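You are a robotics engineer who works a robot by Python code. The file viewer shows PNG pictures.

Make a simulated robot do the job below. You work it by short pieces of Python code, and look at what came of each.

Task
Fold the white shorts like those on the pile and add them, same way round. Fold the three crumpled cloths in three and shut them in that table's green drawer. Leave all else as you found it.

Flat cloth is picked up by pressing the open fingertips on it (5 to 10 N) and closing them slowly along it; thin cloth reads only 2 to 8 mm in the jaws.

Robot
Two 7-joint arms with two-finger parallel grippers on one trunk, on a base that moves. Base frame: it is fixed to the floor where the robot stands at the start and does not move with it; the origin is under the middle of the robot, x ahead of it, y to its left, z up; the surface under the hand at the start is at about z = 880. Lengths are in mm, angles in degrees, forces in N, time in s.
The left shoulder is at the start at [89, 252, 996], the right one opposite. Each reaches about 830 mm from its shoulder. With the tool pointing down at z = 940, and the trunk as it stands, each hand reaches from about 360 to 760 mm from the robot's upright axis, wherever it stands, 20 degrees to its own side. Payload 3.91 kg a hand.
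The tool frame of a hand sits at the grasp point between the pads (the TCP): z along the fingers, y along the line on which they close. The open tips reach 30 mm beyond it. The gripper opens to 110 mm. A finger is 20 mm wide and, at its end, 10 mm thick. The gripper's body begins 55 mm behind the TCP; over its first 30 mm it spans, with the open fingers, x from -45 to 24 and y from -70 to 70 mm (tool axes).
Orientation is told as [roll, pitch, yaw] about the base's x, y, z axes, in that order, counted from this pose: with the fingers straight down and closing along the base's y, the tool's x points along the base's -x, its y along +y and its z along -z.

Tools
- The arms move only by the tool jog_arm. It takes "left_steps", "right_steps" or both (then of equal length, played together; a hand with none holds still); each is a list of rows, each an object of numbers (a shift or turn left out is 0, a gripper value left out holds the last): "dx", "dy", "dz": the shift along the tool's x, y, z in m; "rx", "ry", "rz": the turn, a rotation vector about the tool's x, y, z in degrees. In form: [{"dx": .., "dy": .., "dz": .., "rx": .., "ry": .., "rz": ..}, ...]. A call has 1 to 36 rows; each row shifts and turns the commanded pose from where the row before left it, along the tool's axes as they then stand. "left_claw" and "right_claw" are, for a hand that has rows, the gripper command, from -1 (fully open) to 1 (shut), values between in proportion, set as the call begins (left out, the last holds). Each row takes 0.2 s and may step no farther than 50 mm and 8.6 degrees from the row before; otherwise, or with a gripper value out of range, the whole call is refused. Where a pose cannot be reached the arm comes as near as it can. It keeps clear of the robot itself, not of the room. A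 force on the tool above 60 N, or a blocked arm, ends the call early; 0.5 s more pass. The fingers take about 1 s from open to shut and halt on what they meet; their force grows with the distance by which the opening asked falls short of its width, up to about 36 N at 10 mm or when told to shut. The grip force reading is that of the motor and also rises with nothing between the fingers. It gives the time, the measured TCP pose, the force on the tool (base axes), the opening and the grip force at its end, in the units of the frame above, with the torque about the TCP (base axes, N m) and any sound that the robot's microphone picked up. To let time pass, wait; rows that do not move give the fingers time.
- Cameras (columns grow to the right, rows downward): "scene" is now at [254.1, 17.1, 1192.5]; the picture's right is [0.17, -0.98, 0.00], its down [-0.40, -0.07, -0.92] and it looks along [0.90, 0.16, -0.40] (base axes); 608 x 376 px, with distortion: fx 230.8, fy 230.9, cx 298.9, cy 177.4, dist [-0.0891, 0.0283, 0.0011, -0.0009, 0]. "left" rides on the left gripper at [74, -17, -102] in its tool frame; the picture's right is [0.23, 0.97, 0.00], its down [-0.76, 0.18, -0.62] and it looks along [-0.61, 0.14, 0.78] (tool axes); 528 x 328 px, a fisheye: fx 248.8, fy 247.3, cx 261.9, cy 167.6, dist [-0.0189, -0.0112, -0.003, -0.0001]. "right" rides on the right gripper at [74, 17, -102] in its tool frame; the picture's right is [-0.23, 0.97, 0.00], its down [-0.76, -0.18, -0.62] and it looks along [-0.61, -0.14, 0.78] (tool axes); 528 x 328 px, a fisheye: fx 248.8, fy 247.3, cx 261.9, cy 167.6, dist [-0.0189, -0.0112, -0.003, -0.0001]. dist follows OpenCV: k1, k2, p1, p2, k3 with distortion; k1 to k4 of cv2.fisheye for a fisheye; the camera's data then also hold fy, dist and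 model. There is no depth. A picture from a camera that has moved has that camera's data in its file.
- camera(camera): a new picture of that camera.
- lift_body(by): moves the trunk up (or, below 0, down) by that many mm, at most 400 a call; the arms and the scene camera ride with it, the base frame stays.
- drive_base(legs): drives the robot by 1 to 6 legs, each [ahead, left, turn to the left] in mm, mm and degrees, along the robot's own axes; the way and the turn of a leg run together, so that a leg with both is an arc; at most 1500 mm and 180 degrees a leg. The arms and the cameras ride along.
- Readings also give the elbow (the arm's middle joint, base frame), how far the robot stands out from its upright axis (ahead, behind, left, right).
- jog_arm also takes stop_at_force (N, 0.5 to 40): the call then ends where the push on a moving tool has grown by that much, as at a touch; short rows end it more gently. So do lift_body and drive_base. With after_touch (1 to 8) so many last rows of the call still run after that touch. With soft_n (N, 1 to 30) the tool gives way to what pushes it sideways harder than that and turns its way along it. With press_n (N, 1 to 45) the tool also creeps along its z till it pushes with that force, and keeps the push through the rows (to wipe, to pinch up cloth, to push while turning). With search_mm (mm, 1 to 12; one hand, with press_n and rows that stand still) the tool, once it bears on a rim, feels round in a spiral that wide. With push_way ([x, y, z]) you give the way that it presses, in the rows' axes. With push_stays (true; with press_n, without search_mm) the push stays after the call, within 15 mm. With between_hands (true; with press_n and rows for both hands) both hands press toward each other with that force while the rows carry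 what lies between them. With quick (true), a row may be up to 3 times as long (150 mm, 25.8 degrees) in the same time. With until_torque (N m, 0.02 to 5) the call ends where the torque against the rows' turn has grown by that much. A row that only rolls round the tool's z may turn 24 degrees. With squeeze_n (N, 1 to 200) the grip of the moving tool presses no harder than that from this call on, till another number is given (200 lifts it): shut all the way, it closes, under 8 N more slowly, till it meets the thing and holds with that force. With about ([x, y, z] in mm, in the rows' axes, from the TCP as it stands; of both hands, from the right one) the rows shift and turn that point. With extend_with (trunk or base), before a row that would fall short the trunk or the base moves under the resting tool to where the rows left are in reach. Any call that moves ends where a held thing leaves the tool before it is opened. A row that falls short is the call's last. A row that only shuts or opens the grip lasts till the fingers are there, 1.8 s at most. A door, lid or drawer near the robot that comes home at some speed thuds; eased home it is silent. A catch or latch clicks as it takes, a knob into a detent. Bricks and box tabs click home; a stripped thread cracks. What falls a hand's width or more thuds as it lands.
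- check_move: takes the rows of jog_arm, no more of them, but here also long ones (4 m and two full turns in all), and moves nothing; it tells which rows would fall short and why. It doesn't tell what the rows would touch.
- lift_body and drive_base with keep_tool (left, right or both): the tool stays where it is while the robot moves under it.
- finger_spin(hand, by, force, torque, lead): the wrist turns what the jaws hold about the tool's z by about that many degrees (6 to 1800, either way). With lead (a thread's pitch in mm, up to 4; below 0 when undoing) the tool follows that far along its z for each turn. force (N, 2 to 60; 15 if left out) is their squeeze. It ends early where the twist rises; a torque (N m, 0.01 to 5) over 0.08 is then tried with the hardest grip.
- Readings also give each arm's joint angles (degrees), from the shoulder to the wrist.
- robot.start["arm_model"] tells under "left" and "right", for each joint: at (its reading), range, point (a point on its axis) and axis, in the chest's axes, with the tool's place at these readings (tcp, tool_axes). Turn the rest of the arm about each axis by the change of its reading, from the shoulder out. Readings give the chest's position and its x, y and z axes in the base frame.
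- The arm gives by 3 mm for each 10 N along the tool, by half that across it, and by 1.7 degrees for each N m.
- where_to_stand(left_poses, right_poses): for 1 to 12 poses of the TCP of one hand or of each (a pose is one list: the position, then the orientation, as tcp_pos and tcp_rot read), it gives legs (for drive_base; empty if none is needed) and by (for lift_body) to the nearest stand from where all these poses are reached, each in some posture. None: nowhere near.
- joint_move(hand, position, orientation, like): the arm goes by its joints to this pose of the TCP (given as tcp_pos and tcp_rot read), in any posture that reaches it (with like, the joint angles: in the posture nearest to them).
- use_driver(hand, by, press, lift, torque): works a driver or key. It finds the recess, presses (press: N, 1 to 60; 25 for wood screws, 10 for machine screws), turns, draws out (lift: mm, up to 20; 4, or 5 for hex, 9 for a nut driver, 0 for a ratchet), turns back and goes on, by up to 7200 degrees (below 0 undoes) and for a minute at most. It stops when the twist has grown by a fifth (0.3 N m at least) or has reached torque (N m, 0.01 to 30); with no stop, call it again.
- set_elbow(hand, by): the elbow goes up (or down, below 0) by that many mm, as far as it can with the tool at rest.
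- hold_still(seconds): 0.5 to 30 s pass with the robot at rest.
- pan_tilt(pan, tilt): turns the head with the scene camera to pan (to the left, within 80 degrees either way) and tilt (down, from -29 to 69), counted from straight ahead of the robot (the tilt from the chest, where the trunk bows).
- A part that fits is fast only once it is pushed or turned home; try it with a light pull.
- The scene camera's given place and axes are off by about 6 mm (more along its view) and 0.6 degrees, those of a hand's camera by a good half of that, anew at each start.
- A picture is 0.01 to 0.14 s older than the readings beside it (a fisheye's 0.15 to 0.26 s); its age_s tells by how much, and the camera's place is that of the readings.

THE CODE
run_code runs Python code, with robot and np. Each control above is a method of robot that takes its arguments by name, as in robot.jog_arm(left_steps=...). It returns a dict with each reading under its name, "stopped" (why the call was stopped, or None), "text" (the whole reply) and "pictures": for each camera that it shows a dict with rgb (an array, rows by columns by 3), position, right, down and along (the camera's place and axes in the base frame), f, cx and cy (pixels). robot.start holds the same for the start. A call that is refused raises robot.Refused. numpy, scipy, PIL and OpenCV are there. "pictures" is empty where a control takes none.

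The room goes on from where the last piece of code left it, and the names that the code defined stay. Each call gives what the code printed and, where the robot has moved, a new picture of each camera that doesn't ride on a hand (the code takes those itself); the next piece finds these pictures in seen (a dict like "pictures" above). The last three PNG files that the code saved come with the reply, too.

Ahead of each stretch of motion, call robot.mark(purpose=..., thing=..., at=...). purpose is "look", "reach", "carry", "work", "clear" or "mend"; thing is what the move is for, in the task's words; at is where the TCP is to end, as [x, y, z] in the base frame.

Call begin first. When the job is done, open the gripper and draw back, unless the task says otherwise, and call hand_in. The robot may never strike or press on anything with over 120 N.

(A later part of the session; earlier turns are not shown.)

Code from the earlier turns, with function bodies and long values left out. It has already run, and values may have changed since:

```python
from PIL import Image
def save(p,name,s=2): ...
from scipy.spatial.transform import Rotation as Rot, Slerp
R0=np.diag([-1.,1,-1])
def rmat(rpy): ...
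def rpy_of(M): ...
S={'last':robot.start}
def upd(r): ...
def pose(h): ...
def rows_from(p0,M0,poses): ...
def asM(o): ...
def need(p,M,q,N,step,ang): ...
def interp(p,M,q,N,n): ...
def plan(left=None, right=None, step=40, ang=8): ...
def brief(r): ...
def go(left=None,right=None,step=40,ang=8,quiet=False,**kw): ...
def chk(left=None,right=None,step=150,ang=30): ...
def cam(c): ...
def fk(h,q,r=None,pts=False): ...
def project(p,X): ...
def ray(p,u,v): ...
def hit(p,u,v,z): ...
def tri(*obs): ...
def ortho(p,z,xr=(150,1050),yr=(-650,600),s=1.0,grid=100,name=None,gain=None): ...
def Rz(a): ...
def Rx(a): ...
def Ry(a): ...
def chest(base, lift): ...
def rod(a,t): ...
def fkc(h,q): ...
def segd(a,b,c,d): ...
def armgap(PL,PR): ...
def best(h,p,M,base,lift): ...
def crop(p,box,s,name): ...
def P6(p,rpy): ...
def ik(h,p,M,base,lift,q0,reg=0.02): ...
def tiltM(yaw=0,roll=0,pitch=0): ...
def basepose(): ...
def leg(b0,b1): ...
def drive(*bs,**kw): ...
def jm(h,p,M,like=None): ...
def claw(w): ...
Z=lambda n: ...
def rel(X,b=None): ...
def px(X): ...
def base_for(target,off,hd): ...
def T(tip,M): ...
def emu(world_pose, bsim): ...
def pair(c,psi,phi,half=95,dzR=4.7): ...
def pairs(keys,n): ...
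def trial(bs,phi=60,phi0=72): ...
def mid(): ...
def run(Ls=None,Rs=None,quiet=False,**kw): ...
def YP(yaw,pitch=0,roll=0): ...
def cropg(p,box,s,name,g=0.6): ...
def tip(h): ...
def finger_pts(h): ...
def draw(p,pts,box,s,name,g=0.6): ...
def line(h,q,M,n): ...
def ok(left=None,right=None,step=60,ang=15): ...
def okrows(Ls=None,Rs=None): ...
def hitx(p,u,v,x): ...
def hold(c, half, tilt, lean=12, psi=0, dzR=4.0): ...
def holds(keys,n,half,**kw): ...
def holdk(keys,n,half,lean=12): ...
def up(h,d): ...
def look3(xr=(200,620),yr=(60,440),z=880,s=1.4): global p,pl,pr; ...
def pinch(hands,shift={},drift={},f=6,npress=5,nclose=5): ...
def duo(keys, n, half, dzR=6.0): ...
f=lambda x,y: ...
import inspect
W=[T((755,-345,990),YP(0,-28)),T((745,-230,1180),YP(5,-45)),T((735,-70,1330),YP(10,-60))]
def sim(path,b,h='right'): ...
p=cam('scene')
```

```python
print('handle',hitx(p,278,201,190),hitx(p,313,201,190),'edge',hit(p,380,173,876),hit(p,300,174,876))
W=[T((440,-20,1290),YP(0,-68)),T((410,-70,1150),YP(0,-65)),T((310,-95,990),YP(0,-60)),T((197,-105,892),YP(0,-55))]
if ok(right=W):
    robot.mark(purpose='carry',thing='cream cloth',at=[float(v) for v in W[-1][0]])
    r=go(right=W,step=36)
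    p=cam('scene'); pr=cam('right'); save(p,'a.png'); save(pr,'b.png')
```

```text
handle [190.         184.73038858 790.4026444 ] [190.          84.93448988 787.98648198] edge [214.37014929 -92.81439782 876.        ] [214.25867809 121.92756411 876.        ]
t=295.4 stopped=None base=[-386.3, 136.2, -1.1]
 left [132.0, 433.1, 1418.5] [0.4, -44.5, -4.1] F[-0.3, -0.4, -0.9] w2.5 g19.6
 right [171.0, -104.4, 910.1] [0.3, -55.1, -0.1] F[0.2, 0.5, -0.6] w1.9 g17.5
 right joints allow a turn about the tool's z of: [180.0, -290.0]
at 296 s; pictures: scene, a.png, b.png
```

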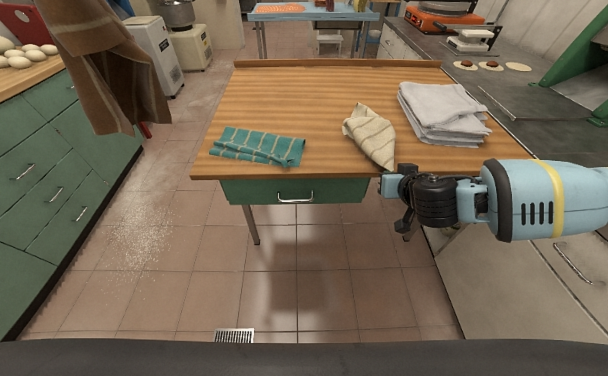

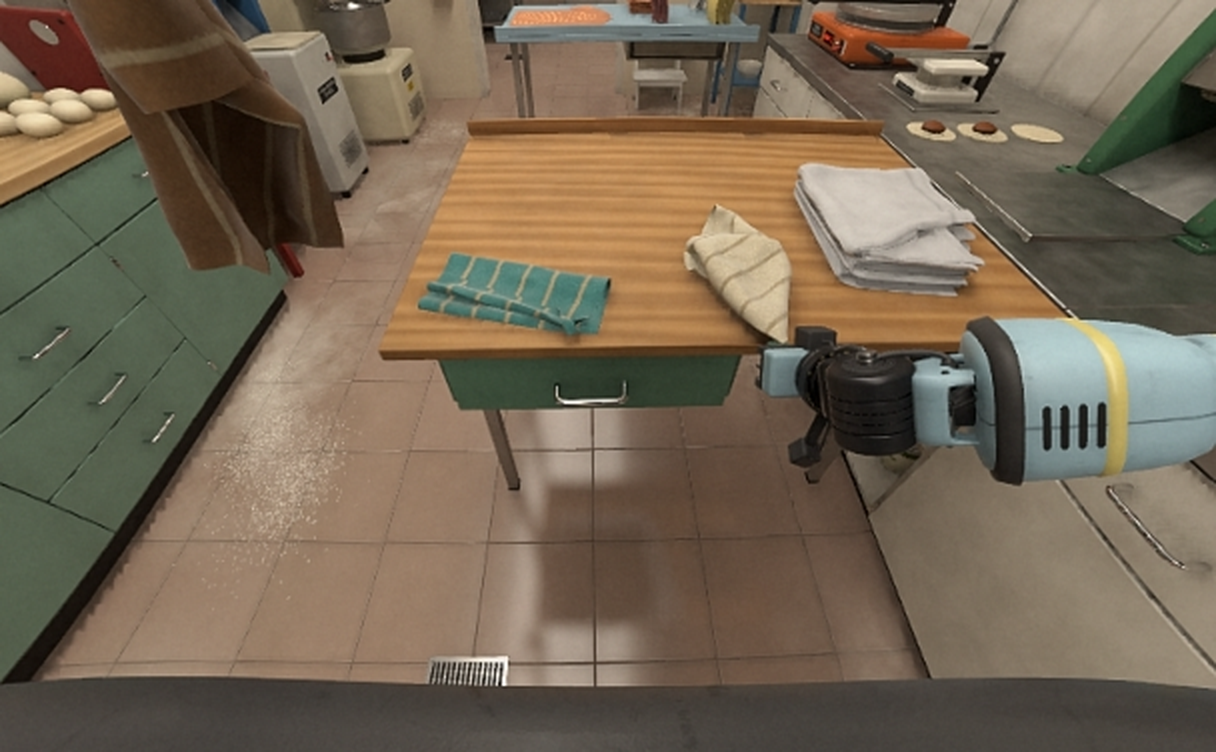

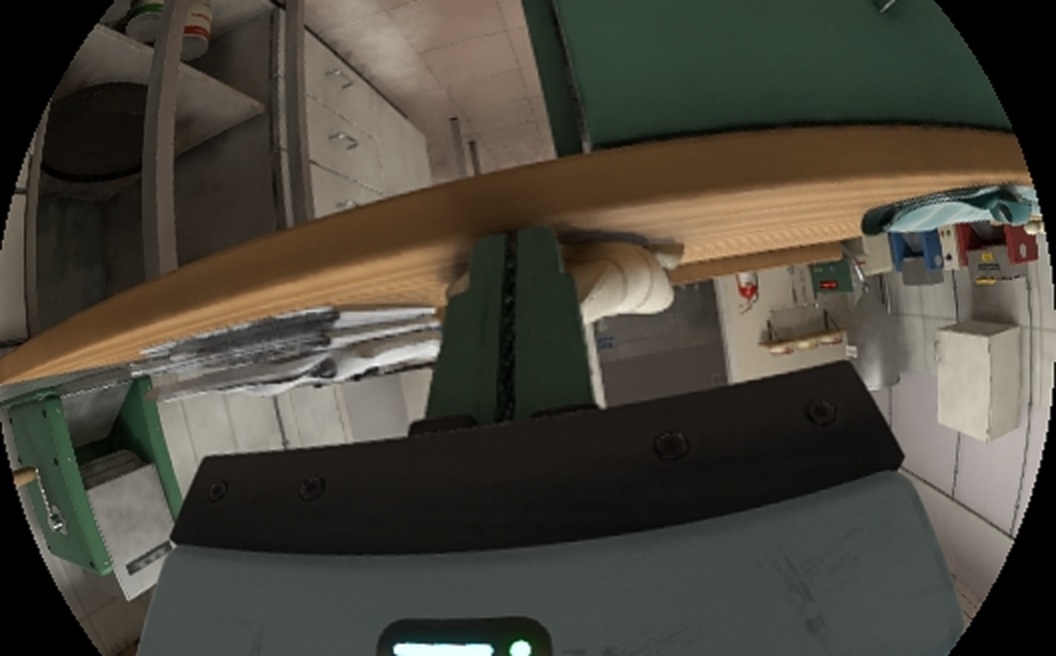

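```python
def HM(pit,sw): 
    M=Ry(pit)@Rz(90)@R0
    best_=None
    for s in (1,-1):
        N=M@Ry(s*sw)
        if N[1,2]>=0: return N
Mh=HM(-60,15); print(Mh.round(2))
bar=np.array([190,135,788.])
pre=(bar-85*Mh[:,2],Mh); g=(bar-12*Mh[:,2],Mh)
q,M=pose('right')
W=[(q+[-4,0,1],M),(q+[-45,5,10],M),pre]
print(ok(right=W+[g,(g[0]+[-150,0,0],Mh),(g[0]+[-300,0,0],Mh)],step=100,ang=20))
if ok(right=W):
    robot.mark(purpose='clear',thing='cream cloth',at=[float(v) for v in W[1][0]])
    r=upd(robot.jog_arm(right_steps=Z(1),right_claw=claw(36)))
    robot.mark(purpose='reach',thing='green drawer handle',at=[float(v) for v in pre[0]])
    r=go(right=W[1:],step=35)
    p=cam('scene'); pr=cam('right'); save(p,'a.png'); save(pr,'b.png')
```

```text
[[ 0.22 -0.5   0.84]
 [-0.97  0.    0.26]
 [-0.13 -0.87 -0.48]]
True
t=299.8 stopped=None base=[-386.3, 136.2, -1.1]
 left [131.8, 433.0, 1418.6] [0.4, -44.6, -4.1] F[-0.3, -0.5, -1.2] w2.5 g19.4
 right [119.1, 112.7, 828.1] [-60.9, -7.0, 103.1] F[0.0, 0.4, -0.4] w35.9 g0.0
 right joints allow a turn about the tool's z of: [240.0, -230.0]
at 300 s; pictures: scene, a.png, b.png
```

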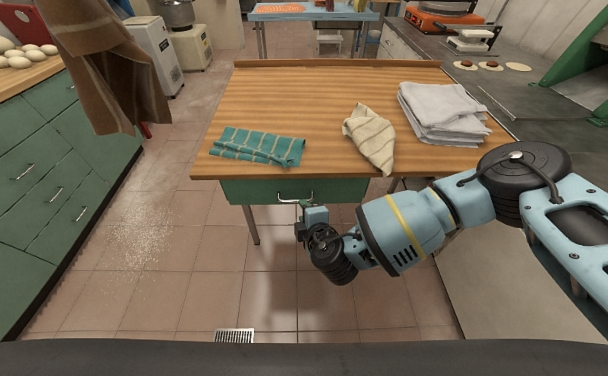

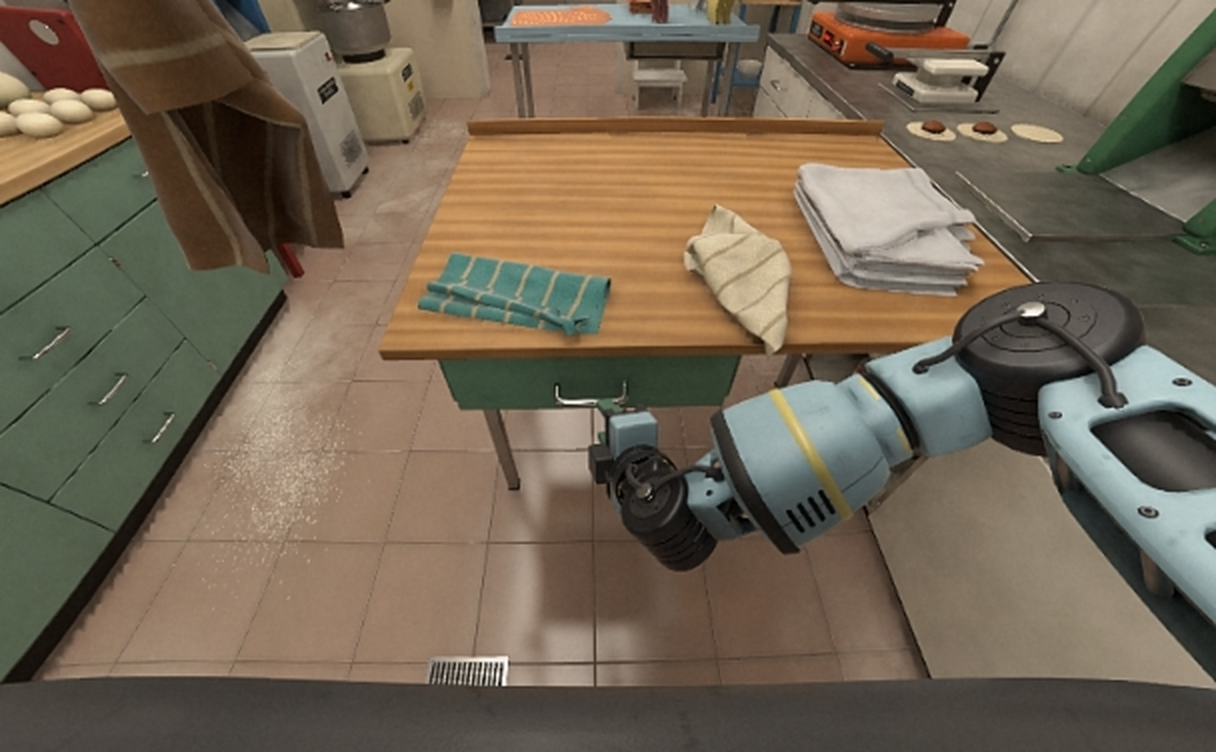

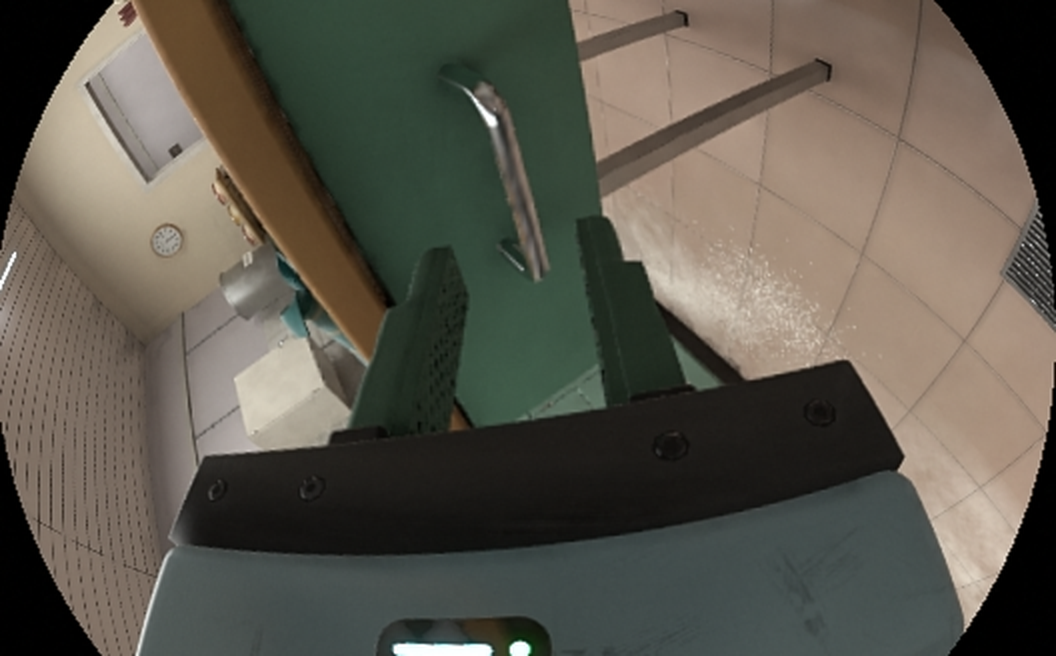

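```python
A=draw(p,[],(265,180,325,215),12,None); 
B=draw(pr,[],(200,20,320,160),3,None)
Image.fromarray(np.hstack([A,B])).save('a.png')
print(tri((p,312.5,200.5),(pr,245.5,48)), tri((p,278.5,200),(pr,269,135)))
print('posts',tri((p,312.3,191.5),(pr,224,36)), tri((p,278.7,192.3),(pr,251,122)))
```

```text
(array([189.77539724,  86.79434785, 789.65167966]), [np.float64(0.5), np.float64(0.5)]) (array([195.55932091, 183.19131977, 788.2162275 ]), [np.float64(0.7), np.float64(0.7)])
posts (array([223.28355099,  85.00019353, 789.30341492]), [np.float64(0.2), np.float64(0.2)]) (array([222.49175813, 182.81763049, 791.07791458]), [np.float64(1.9), np.float64(1.9)])
at 300 s; pictures: a.png
```

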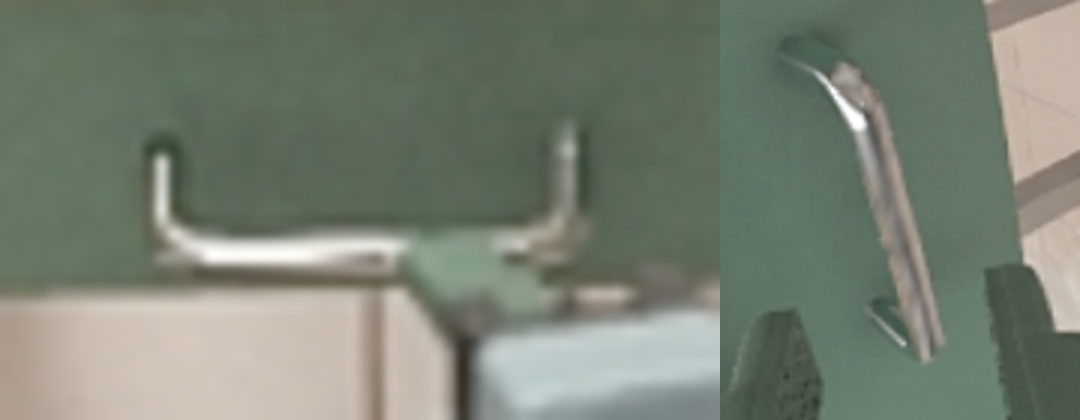

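```python
bar=np.array([190,134,789.]); g=(bar-15*Mh[:,2],Mh)
robot.mark(purpose='reach',thing='green drawer handle',at=[float(v) for v in g[0]])
r=go(right=[g],step=18,right_claw=claw(30))
r=upd(robot.jog_arm(right_steps=Z(1),right_claw=1,squeeze_n=200)); brief(r)
if r['right_grip_width']>4:
    robot.mark(purpose='work',thing='green drawer',at=[float(g[0][0]-300),float(g[0][1]),float(g[0][2])])
    r=go(right=[up('right',[-25,0,0])],step=8,stop_at_force=25,soft_n=8)
    if not r['stopped']:
        r=go(right=[up('right',[-175,0,0])],step=20,soft_n=8)
p=cam('scene'); pr=cam('right'); save(p,'a.png'); save(pr,'b.png')
```

```text
t=301.6 stopped=None base=[-386.3, 136.2, -1.1]
 left [132.1, 433.2, 1418.3] [0.4, -44.5, -4.1] F[-0.2, -0.4, -1.1] w2.5 g19.3
 right [177.4, 130.5, 796.5] [-60.6, -7.7, 102.8] F[-0.2, 0.4, -0.4] w30.2 g0.1
 right joints allow a turn about the tool's z of: [240.0, -230.0]
t=302.3 stopped=None base=[-386.3, 136.2, -1.1]
 left [132.2, 433.3, 1418.1] [0.4, -44.5, -4.1] F[-0.1, -0.5, -1.1] w2.5 g19.1
 right [177.7, 130.5, 796.7] [-60.6, -7.7, 102.9] F[0.7, 0.3, 0.3] w9.7 g35.9
 right joints allow a turn about the tool's z of: [240.0, -230.0]
t=303.8 stopped=None base=[-386.3, 136.2, -1.1]
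 left [132.2, 433.2, 1418.1] [0.4, -44.5, -4.1] F[-0.2, -0.4, -1.1] w2.5 g19.5
 right [153.8, 130.3, 796.5] [-60.6, -7.7, 102.9] F[2.8, -0.4, 2.8] w9.7 g35.6
 right joints allow a turn about the tool's z of: [240.0, -230.0]
t=306.0 stopped=None base=[-386.3, 136.2, -1.1]
 left [132.0, 433.0, 1418.3] [0.4, -44.5, -4.1] F[-0.3, -0.3, -1.1] w2.5 g19.7
 right [-21.1, 129.4, 796.9] [-60.9, -7.4, 102.8] F[2.7, -2.2, 2.1] w9.7 g35.8
 right joints allow a turn about the tool's z of: [220.0, -230.0]
at 306 s; pictures: scene, a.png, b.png
```

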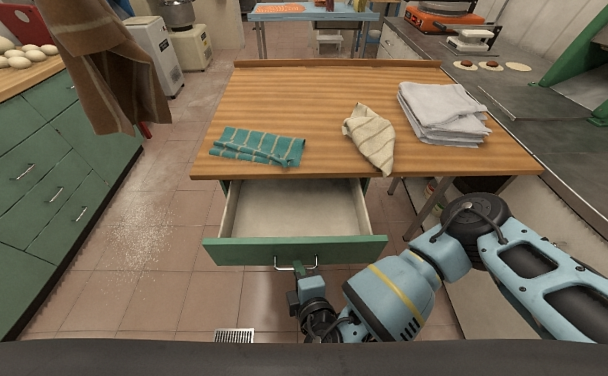

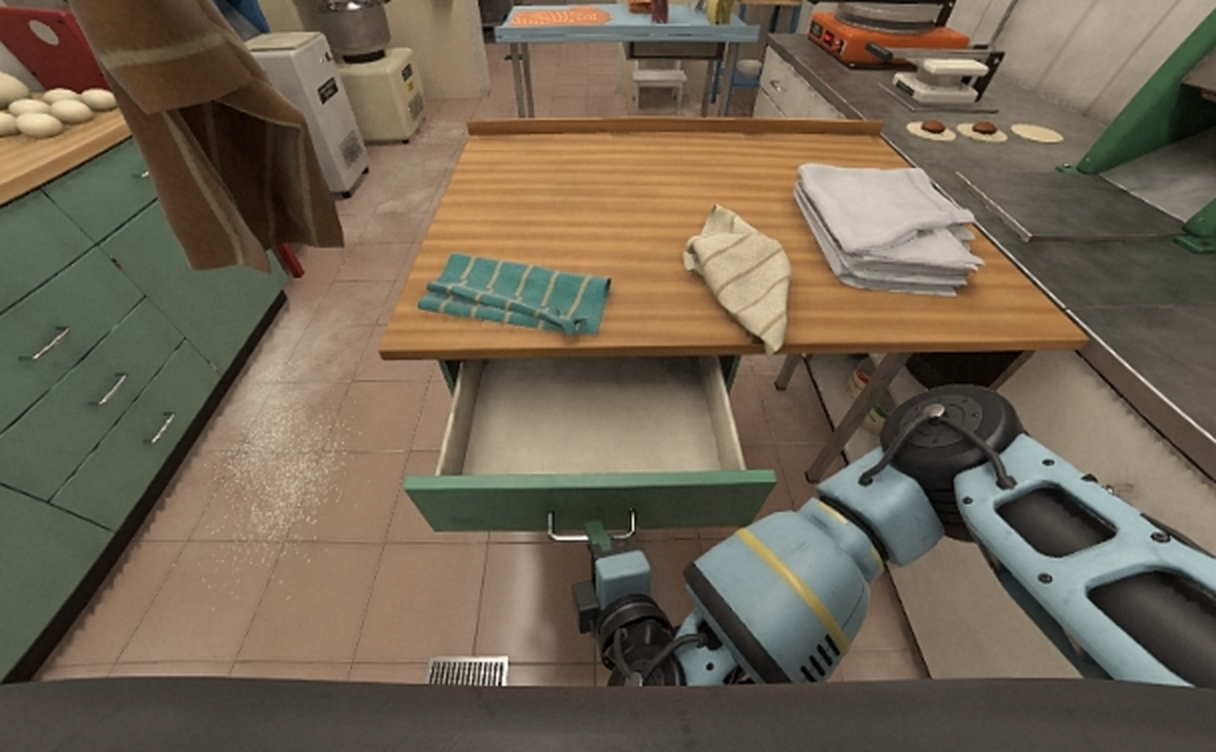

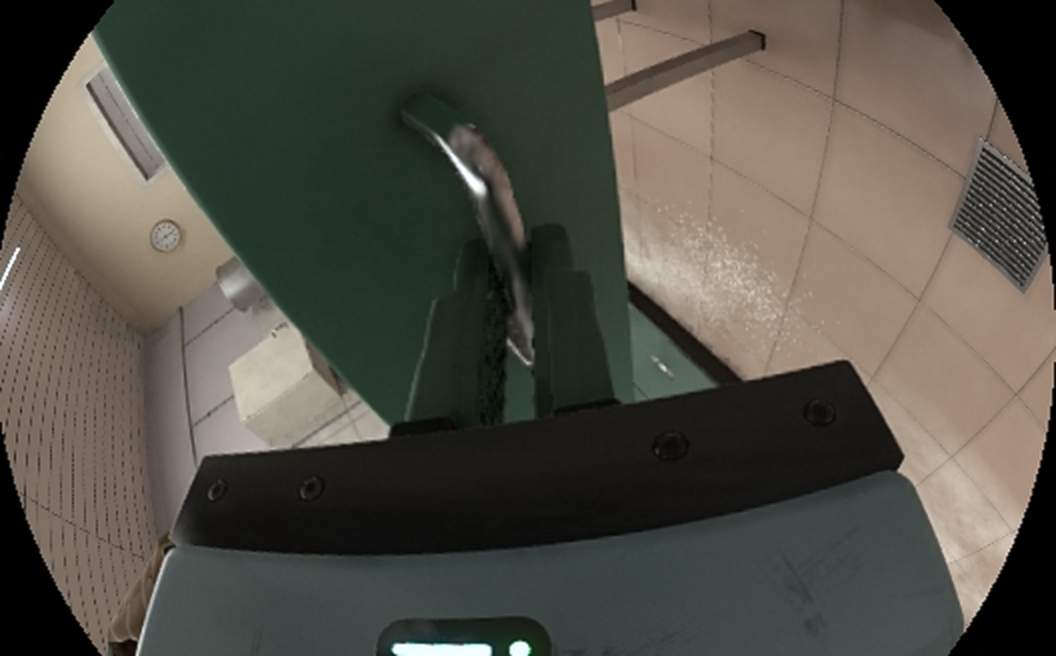

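```python
W=[up('right',[-115,0,0])]
print(ok(right=W,step=15))
r=go(right=W,step=10,stop_at_force=8,soft_n=8)
p=cam('scene'); pr=cam('right'); save(p,'a.png'); save(pr,'b.png'); print(r['text'])
```

```text
True
t=310.1 stopped=stopped in row 10 (right hand): the force on the tool changed by as much as was asked; the commanded pose now lies on the row's line, as far along as the tool got base=[-386.4, 136.3, -1.1]
 left [132.0, 433.4, 1418.2] [0.4, -44.5, -4.1] F[-0.1, -0.5, -1.0] w2.5 g19.1
 right [-101.6, 129.0, 796.9] [-60.9, -7.4, 102.7] F[0.6, 0.5, 0.1] w9.7 g36.2
 right joints allow a turn about the tool's z of: [190.0, -230.0] | stopped in row 10 (right hand): the force on the tool changed by as much as was asked; the commanded pose now lies on the row's line, as far along as the tool got
time: 310.1
left_tcp_pos: [132.0, 433.4, 1418.2]
left_tcp_rot: [0.4, -44.5, -4.1]
left_contact_force: [-0.1, -0.5, -1.0]
left_torque: [0.05, -0.05, 0.06]
left_grip_width: 2.5
left_grip_force: 19.1
left_joint angles: [159.7, 46.2, -79.6, 83.6, 90.2, -99.3, 35.3]
left_elbow: [-145.1, 603.0, 1332.8]
right_tcp_pos: [-101.6, 129.0, 796.9]
right_tcp_rot: [-60.9, -7.4, 102.7]
right_contact_force: [0.6, 0.5, 0.1]
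right_torque: [-0.03, -0.08, -0.06]
right_grip_width: 9.7
right_grip_force: 36.2
right_joint angles: [83.5, 7.3, -130.2, 127.3, -16.8, -109.6, 31.5]
right_elbow: [-61.2, -142.0, 961.9]
right joints allow a turn about the tool's z of: [190.0, -230.0]
trunk travel left (down, up): [-415.0, 99.0]
robot x, y, heading: [-386.4, 136.3, -1.1]
stands out: [540.0, 280.0, 540.0, 350.0]
chest position: [-347.0, 134.8, 1161.5]
chest axes: [[0.9046, -0.0172, -0.4258], [0.019, 0.9998, 0.0], [0.4257, -0.0081, 0.9048]]
head pan, tilt: [0.1, 48.0]
stopped in row 10 (right hand): the force on the tool changed by as much as was asked; the commanded pose now lies on the row's line, as far along as the tool got
at 311 s; pictures: scene, a.png, b.png
```

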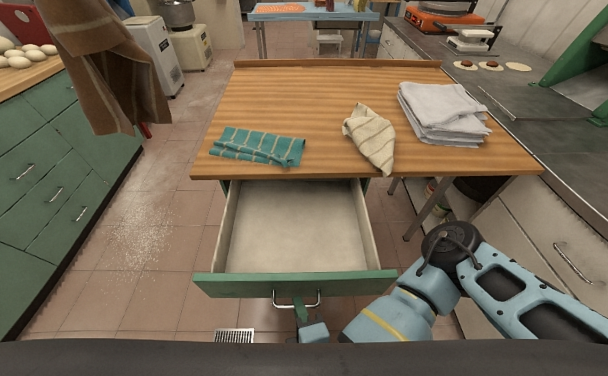

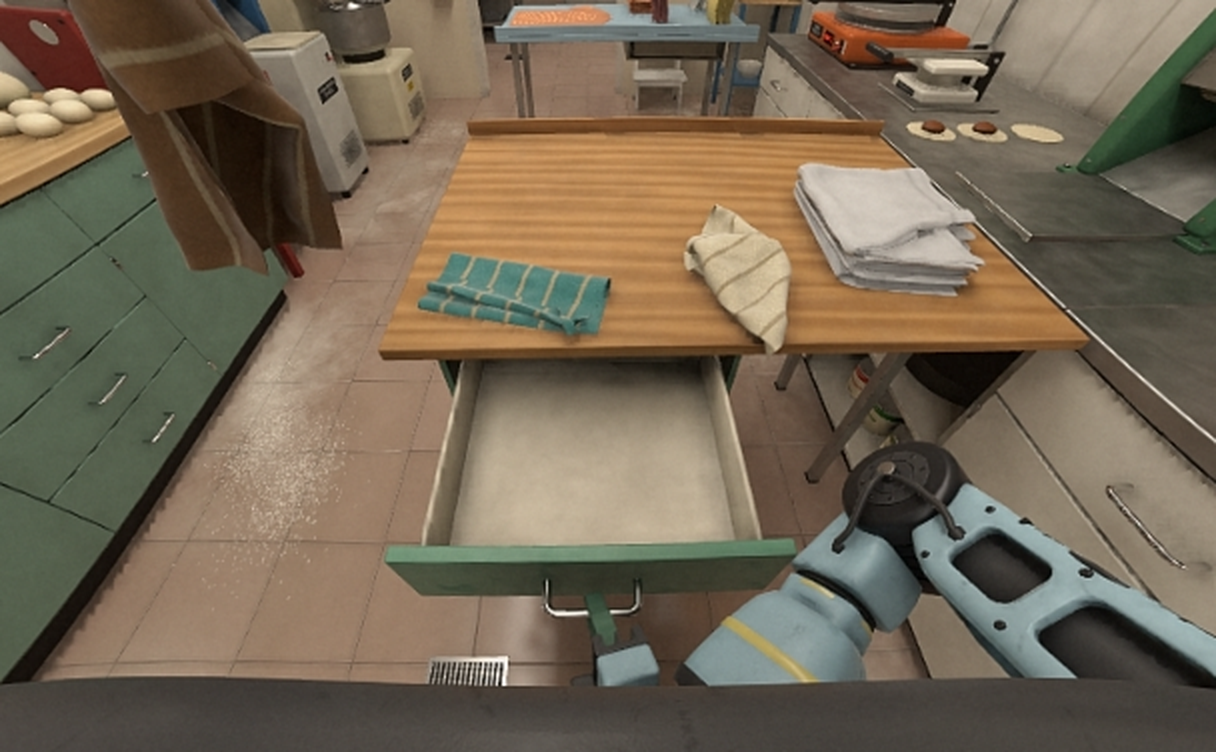

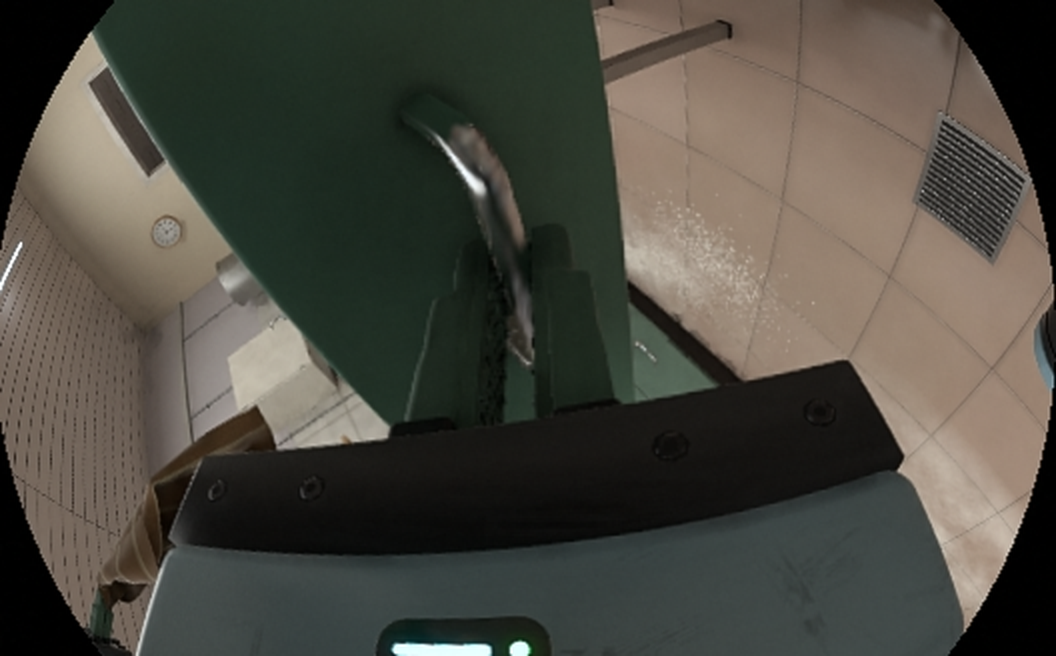

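```python
cropg(p,(180,165,410,315),5,'a.png',0.8)
for nm,u,v,x in [('front top outer L',193.5,280.5,-56),('front top outer R',397.5,277.5,-56),('front bottom L',210,297,-56)]:
    print(nm,hitx(p,u,v,x))
for nm,u,v,z in [('front top inner L',194.5,273.5,843),('front top inner R',396,269.5,843),('wall top inner L',214,271,825),('wall top inner R',379,268,825),('floor L near',226,271,740),('floor R near',366,269,740),('floor L far',241,182,740),('floor R far',350,182,740)]:
    print(nm,hit(p,u,v,z))
print(p['position'])
```

```text
front top outer L [-56.         331.25602384 871.8376771 ]
front top outer R [-56.         -62.7327902  867.55689786]
front bottom L [-56.         334.28348943 755.01602881]
front top inner L [-32.55248992 345.70340653 843.        ]
front top inner R [-31.68441526 -74.74650414 843.        ]
wall top inner L [-20.64248854 312.19446806 825.        ]
wall top inner R [-20.55312613 -45.67406388 825.        ]
floor L near [  9.9617046  312.28239462 740.        ]
floor R near [  8.71509542 -42.02224679 740.        ]
floor L far [306.79548358 316.91979781 740.        ]
floor R far [300.25593707 -47.8644252  740.        ]
[-199.2  132.1 1322. ]
at 311 s; pictures: a.png
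```

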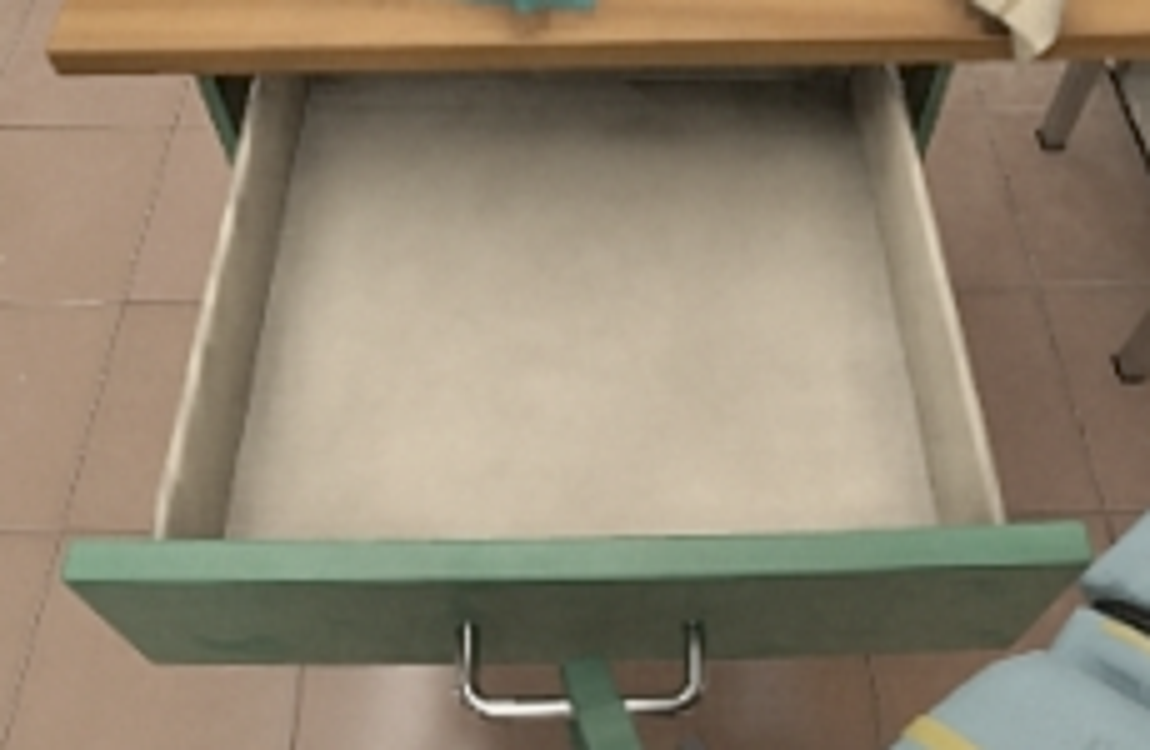

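```python
pl=cam('left')
cropg(p,(0,0,200,150),5,'a.png',0.6); cropg(pl,(190,0,370,150),5,'b.png',0.6); cropg(pr,(30,185,160,328),5,'c.png',0.6)
print(tip('left'))
```

```text
[ 152.98792772  432.10554182 1396.80300797]
at 311 s; pictures: a.png, b.png, c.png
```

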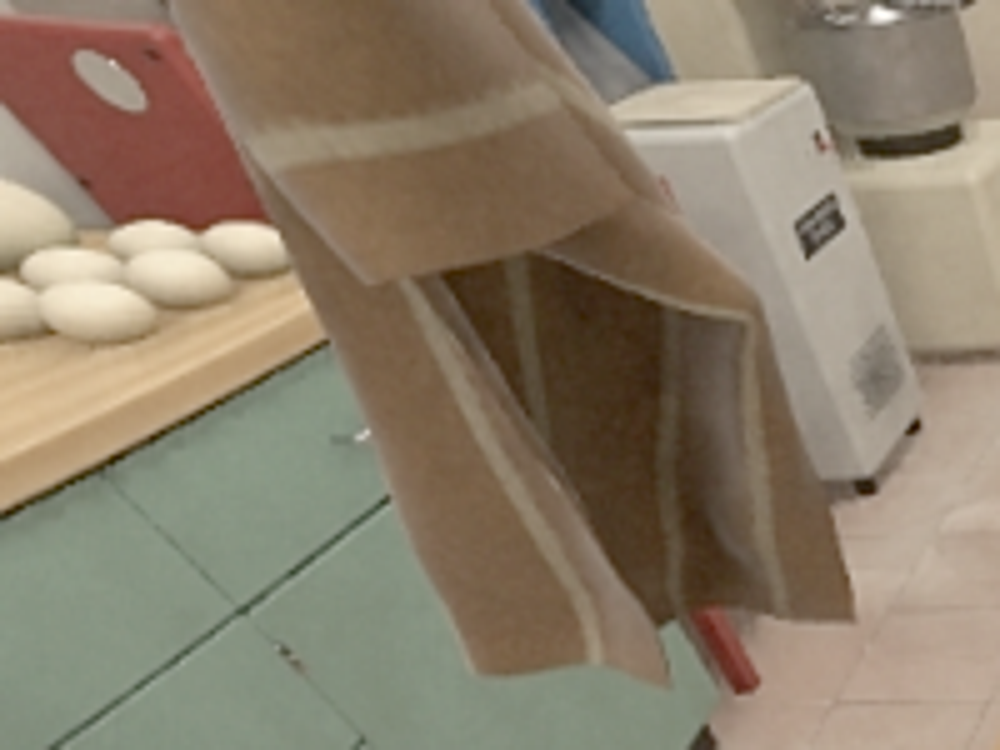

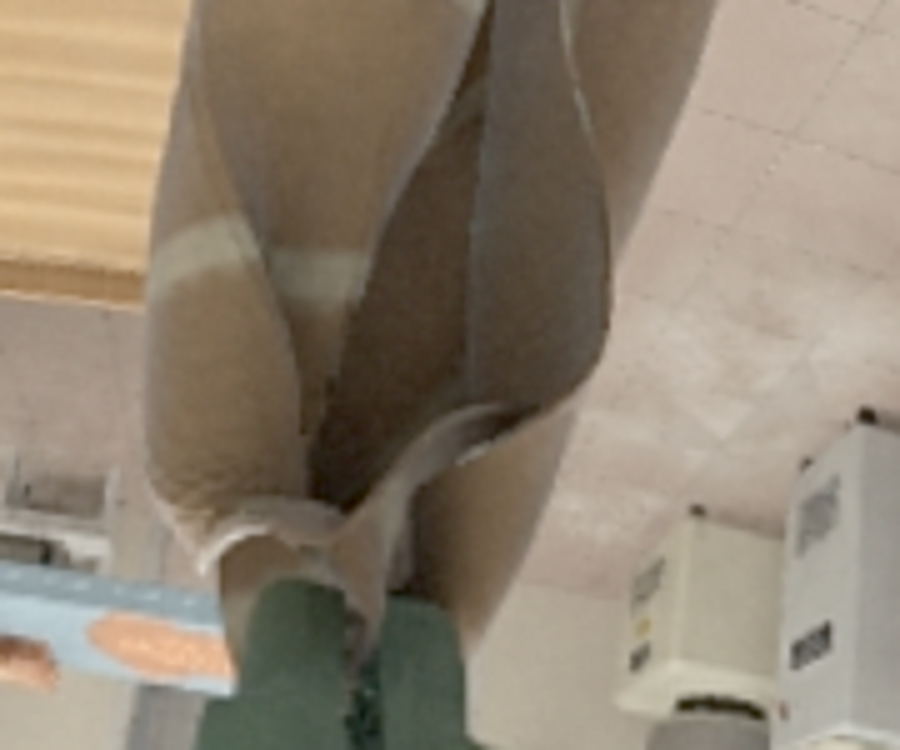

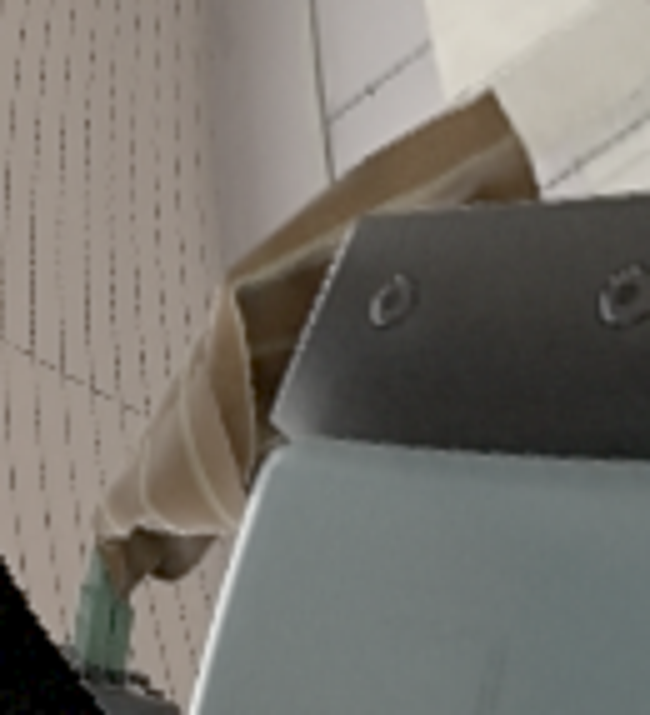

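```python
print('kink',tri((p,150,62),(pr,76,242)))
print('bottomR',tri((p,171,124),(pr,128,203)))
for z in (1230,1210,1190,1170):
    c=hit(p,74,56,z); e=hit(p,127,41,z); print(z,c.round(),e.round(),np.linalg.norm(c-tip('left')).round(),np.round(project(pr,c)),np.round(project(pr,e)),np.round(project(pl,c)))
print(robot.start['arm_model']['left'].keys() if isinstance(robot.start['arm_model']['left'],dict) else type(robot.start['arm_model']['left']))
print(robot.start['arm_model']['left'])
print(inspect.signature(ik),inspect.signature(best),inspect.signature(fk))
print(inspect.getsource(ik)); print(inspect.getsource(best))
```

```text
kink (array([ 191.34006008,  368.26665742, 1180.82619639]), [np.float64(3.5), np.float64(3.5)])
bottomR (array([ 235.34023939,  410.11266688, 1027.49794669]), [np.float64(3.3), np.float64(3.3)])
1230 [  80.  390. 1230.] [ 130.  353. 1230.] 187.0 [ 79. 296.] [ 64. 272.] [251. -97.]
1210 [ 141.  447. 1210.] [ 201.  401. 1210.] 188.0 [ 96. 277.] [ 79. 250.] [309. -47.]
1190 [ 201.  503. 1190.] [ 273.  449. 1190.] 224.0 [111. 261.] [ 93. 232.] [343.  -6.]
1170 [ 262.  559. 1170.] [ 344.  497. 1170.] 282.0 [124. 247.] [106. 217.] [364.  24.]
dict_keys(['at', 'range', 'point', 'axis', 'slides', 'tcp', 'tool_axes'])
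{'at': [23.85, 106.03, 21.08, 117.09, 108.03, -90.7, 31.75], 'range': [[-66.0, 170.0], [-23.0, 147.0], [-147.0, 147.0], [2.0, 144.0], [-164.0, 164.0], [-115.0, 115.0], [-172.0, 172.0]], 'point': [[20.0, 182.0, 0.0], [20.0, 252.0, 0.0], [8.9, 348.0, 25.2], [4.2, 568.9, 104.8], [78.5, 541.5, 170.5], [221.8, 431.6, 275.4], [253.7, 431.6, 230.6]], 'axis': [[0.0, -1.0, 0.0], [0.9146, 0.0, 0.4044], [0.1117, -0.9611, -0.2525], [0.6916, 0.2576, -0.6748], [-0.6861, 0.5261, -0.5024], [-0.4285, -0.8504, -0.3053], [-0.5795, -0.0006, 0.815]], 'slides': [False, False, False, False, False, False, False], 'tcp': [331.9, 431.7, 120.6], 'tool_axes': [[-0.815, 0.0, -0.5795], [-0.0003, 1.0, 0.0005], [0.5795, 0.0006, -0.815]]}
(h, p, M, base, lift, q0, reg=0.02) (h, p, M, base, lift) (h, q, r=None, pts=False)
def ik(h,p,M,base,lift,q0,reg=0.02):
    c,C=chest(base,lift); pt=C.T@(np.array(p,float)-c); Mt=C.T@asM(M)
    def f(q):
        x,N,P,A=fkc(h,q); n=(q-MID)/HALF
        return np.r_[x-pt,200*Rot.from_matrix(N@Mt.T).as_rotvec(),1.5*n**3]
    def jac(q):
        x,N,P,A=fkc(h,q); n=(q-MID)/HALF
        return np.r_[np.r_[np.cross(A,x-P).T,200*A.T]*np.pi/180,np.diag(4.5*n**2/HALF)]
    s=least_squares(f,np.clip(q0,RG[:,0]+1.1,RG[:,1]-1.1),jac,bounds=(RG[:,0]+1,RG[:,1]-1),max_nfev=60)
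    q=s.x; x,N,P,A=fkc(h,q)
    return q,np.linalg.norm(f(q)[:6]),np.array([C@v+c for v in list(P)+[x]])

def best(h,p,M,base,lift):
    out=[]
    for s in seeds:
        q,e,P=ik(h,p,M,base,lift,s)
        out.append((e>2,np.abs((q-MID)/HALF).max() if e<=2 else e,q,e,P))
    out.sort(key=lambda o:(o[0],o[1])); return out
at 311 s; pictures: none, as the robot has not moved
```

```python
q,M=pose('right')
def Rpath(tipR,head):
    return [(q-30*M[:,2],M),(q-30*M[:,2]+[0,-25,90],M),T((-10,tipR[1]-60,1040),YP(head+20,-75,30)),T(tipR,YP(head,-90))]
for yawL,tl in ((30,(190,150,1340)),(45,(190,190,1340)),(55,(190,220,1340))):
    print('L',yawL,ok(left=[T(tl,YP(yawL,-45))]))
print(rpy_of(M), rpy_of(YP(30,-75,30)), rpy_of(YP(30,-75,-30)))
for N in (YP(30,-75,30),YP(30,-75,-30),YP(10,-90)):
    print(np.degrees(Rot.from_matrix(N@M.T).magnitude()))
print(ok(right=[(q-30*M[:,2],M),(q-30*M[:,2]+[0,-25,90],M),T((105,160,1155),YP(10,-90))]))
```

```text
L 30 True
L 45 True
CHECK: left hand would fall short: row 5 (row 5: the arm would meet the robot's body; short by 17.0 mm and 4.0 degrees; the last pose is in reach with the trunk moved by 50.0 mm; with extend_with the robot looks for a place from which the rows are in reach)
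L 55 False
[-60.9  -7.4 102.7] [ 30. -75.  30.] [-30. -75.  30.]
83.20839839792751
82.97429062569695
87.4738493701923
CHECK: right hand would fall short: row 2, 3, 4, 5, 6, 7, 8, 9 (row 2: the arm would meet the robot's body; short by 10.0 mm and 0.0 degrees; another posture of the arm reaches the last pose; with extend_with the robot looks for a place from which the rows are in reach)
False
at 311 s; pictures: scene
```

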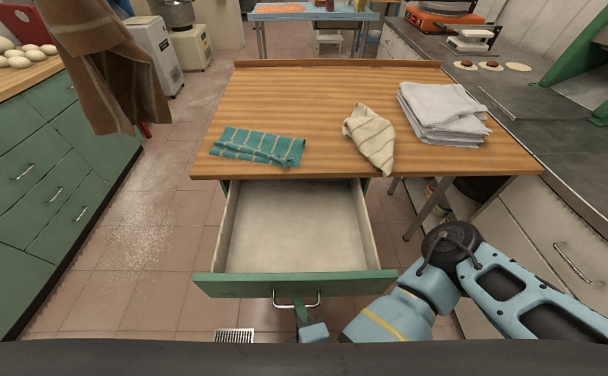

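```python
a=(q-24*M[:,2],M)
c1=[a,(a[0]+[5,-50,50],M@Ry(0)),]
opts={}
for nm,mid in {'A':[(a[0]+[0,-70,45],M),T((-30,-20,930),YP(45,-55,10))],
               'B':[(a[0]+[3,-20,55],Ry(12)@M),T((-20,60,930),YP(60,-45,-10))],
               'C':[(a[0]+[3,-20,55],Rz(10)@Ry(12)@M),T((20,90,950),YP(55,-50,0))],
               'D':[(a[0]+[3,-20,55],Rz(10)@Ry(12)@M),T((30,100,950),YP(45,-55,-20))]}.items():
    for head in (10,25):
        W=[a]+mid+[T((115,150,1155),YP(head,-90))]
        print(nm,head,ok(right=W)); opts[nm,head]=W
```

```text
CHECK: right hand would fall short: row 3, 4, 5, 6, 7, 8, 9, 10, 11, 12, 13, 14 (row 3: joint 4 at its end (1 is at the shoulder); short by 11.0 mm and 0.0 degrees; another posture of the arm reaches the last pose; with extend_with the robot looks for a place from which the rows are in reach)
A 10 False
CHECK: right hand would fall short: row 3, 4, 5, 6, 7, 8, 9, 10, 11, 12, 13, 14 (row 3: joint 4 at its end (1 is at the shoulder); short by 11.0 mm and 0.0 degrees; another posture of the arm reaches the last pose; with extend_with the robot looks for a place from which the rows are in reach)
A 25 False
CHECK: right hand would fall short: row 2, 3, 4, 5, 6, 7, 8, 9, 10, 11 (row 2: joint 4 at its end (1 is at the shoulder); short by 4.0 mm and 1.0 degrees; another posture of the arm reaches the last pose; with extend_with the robot looks for a place from which the rows are in reach)
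B 10 False
CHECK: right hand would fall short: row 2, 3, 4, 5, 6, 7, 8, 9, 10, 11 (row 2: joint 4 at its end (1 is at the shoulder); short by 4.0 mm and 1.0 degrees; another posture of the arm reaches the last pose; with extend_with the robot looks for a place from which the rows are in reach)
B 25 False
CHECK: right hand would fall short: row 3, 4, 5, 6, 7, 8, 9, 10, 11, 12 (row 3: joint 4 at its end (1 is at the shoulder); short by 13.0 mm and 3.0 degrees; another posture of the arm reaches the last pose; with extend_with the robot looks for a place from which the rows are in reach)
C 10 False
CHECK: right hand would fall short: row 3, 4, 5, 6, 7, 8, 9, 10, 11, 12 (row 3: joint 4 at its end (1 is at the shoulder); short by 13.0 mm and 3.0 degrees; another posture of the arm reaches the last pose; with extend_with the robot looks for a place from which the rows are in reach)
C 25 False
CHECK: right hand would fall short: row 3, 4, 5, 6, 7, 8, 9, 10, 11 (row 3: joint 4 at its end (1 is at the shoulder); short by 13.0 mm and 3.0 degrees; another posture of the arm reaches the last pose; with extend_with the robot looks for a place from which the rows are in reach)
D 10 False
CHECK: right hand would fall short: row 3, 4, 5, 6, 7, 8, 9, 10, 11, 12 (row 3: joint 4 at its end (1 is at the shoulder); short by 13.0 mm and 3.0 degrees; another posture of the arm reaches the last pose; with extend_with the robot looks for a place from which the rows are in reach)
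D 25 False
at 311 s; pictures: scene
```

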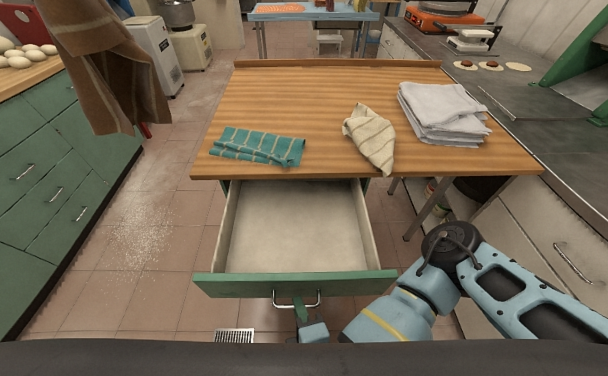

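```python
b=basepose()
for lift in (160,210,255): print(lift,chest(b,lift)[0].round(),chest(b,lift)[1][:,0].round(2))
def track(h,W,lift,q0=None,start=None,base=None,step=40,ang=10,verbose=True):
    base=basepose() if base is None else base
    qq=np.array(S['last'][h+'_joint angles'],float) if q0 is None else q0
    cur=pose(h) if start is None else start; out=[]
    for w in W:
        n=int(max(1,np.ceil(np.linalg.norm(w[0]-cur[0])/step),np.ceil(np.degrees(Rot.from_matrix(w[1]@cur[1].T).magnitude())/ang)))
        em=0
        for pp,MM in interp(cur[0],cur[1],w[0],w[1],n):
            qq,e,P=ik(h,pp,MM,base,lift,qq); em=max(em,e)
        cur=w
        if verbose: print(np.round(w[0]),'err %.1f'%em,qq.round(),'wrist',P[5].round(),'elbow',P[3].round())
    return qq
track('right',[a],160)
a2=(a[0]+[0,0,95],M)
track('right',[a2,T((0,100,1000),YP(45,-60,-20)),T((115,150,1200),YP(10,-90))],255,start=a2)
print()
track('right',[a,(a[0]+[3,20,60],M),(a[0]+[70,20,110],M),T((115,150,1155),YP(10,-90))],160)
print(ok(right=[a,(a[0]+[8,10,50],Ry(8)@M),(a[0]+[40,20,100],Ry(12)@M),T((80,150,960),YP(40,-60,-20)),T((115,150,1155),YP(10,-90))]))
```

```text
160 [-349.  136. 1165.] [ 0.92 -0.02 -0.39]
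210 [-361.  136. 1214.] [ 0.94 -0.02 -0.33]
255 [-371.  136. 1258.] [ 0.96 -0.02 -0.27]
[-122.  123.  808.] err 0.1 [ 34.  25. -90. 130. -47. -85. -12.] wrist [-281.   75.  900.] elbow [-278. -229.  848.]
[-122.  123.  903.] err 0.0 [ 33.  25. -92. 129. -42. -86.  -9.] wrist [-281.   75.  995.] elbow [-263. -231.  953.]
[ -25.   90. 1014.] err 0.0 [ 20.  17. -49. 141. -16. -76.  18.] wrist [-180.   27. 1103.] elbow [-314. -191.  930.]
[  85.  145. 1200.] err 0.0 [ 54.   5. -57. 126. -31. -81.  46.] wrist [-102.  112. 1200.] elbow [-135. -124. 1003.]

[-122.  123.  808.] err 0.1 [ 34.  25. -90. 130. -47. -85. -12.] wrist [-281.   75.  900.] elbow [-278. -229.  848.]
[-119.  143.  868.] err 0.0 [  3.   9. -64. 136. -51. -68. -46.] wrist [-278.   95.  960.] elbow [-436. -141.  839.]
[-52. 143. 918.] err 0.0 [ 19.   3. -59. 138. -37. -80. -53.] wrist [-211.   95. 1010.] elbow [-347. -110.  823.]
[  85.  145. 1155.] err 0.0 [ 68.   1. -55. 130. -28. -90.  41.] wrist [-102.  112. 1155.] elbow [ -90. -100.  931.]
True
at 311 s; pictures: scene
```

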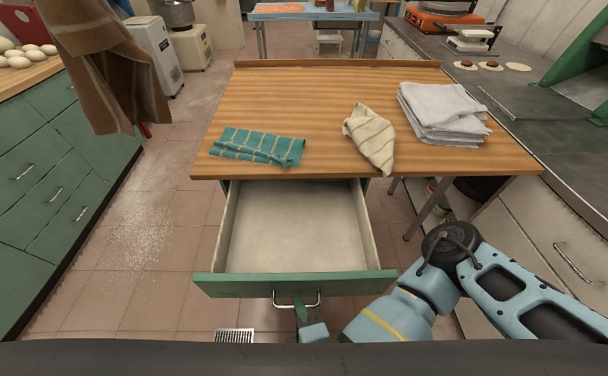

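```python
WR1=[a,(a[0]+[8,10,50],Ry(8)@M),(a[0]+[40,20,100],Ry(12)@M)]
WR2=[T((50,130,960),YP(40,-60,-20)),T((90,145,1160),YP(10,-90))]
ql,Ml=pose('left')
WL=[T((175,310,1370),YP(20,-45)),T((190,190,1345),YP(45,-45))]
if ok(right=WR1+WR2) and ok(left=WL):
    robot.mark(purpose='clear',thing='green drawer handle',at=[float(v) for v in WR1[-1][0]])
    r=upd(robot.jog_arm(right_steps=Z(1),right_claw=claw(30)))
    r=go(right=WR1,step=25)
    robot.mark(purpose='reach',thing='brown cloth, second corner',at=[float(v) for v in WR2[-1][0]])
    if ok(left=WL,right=WR2):
        r=go(left=WL,right=WR2,step=28,ang=6,right_claw=claw(44))
        r=upd(robot.hold_still(seconds=1.0))
p=cam('scene'); pr=cam('right'); pl=cam('left'); save(p,'a.png'); save(pr,'b.png'); save(pl,'c.png')
```

```text
t=313.2 stopped=None base=[-386.3, 136.3, -1.1]
 left [132.3, 433.7, 1418.0] [0.4, -44.5, -4.1] F[-0.2, -0.3, -0.9] w2.5 g19.4
 right [-82.8, 143.1, 909.3] [-49.0, -9.8, 100.7] F[-0.3, 0.3, -0.4] w29.6 g0.1
 right joints allow a turn about the tool's z of: [180.0, -150.0]
t=317.6 stopped=None base=[-386.3, 136.2, -1.1]
 left [174.5, 174.5, 1366.7] [-0.4, -45.2, 45.1] F[-0.5, -0.4, -1.4] w2.5 g19.5
 right [60.3, 139.7, 1160.2] [144.1, -89.8, -134.0] F[-0.1, 0.7, -1.0] w43.7 g0.1
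 left joints allow a turn about the tool's z of: [20.0, -80.0] | right joints allow a turn about the tool's z of: [100.0, -250.0]
at 321 s; pictures: scene, a.png, b.png, c.png
```

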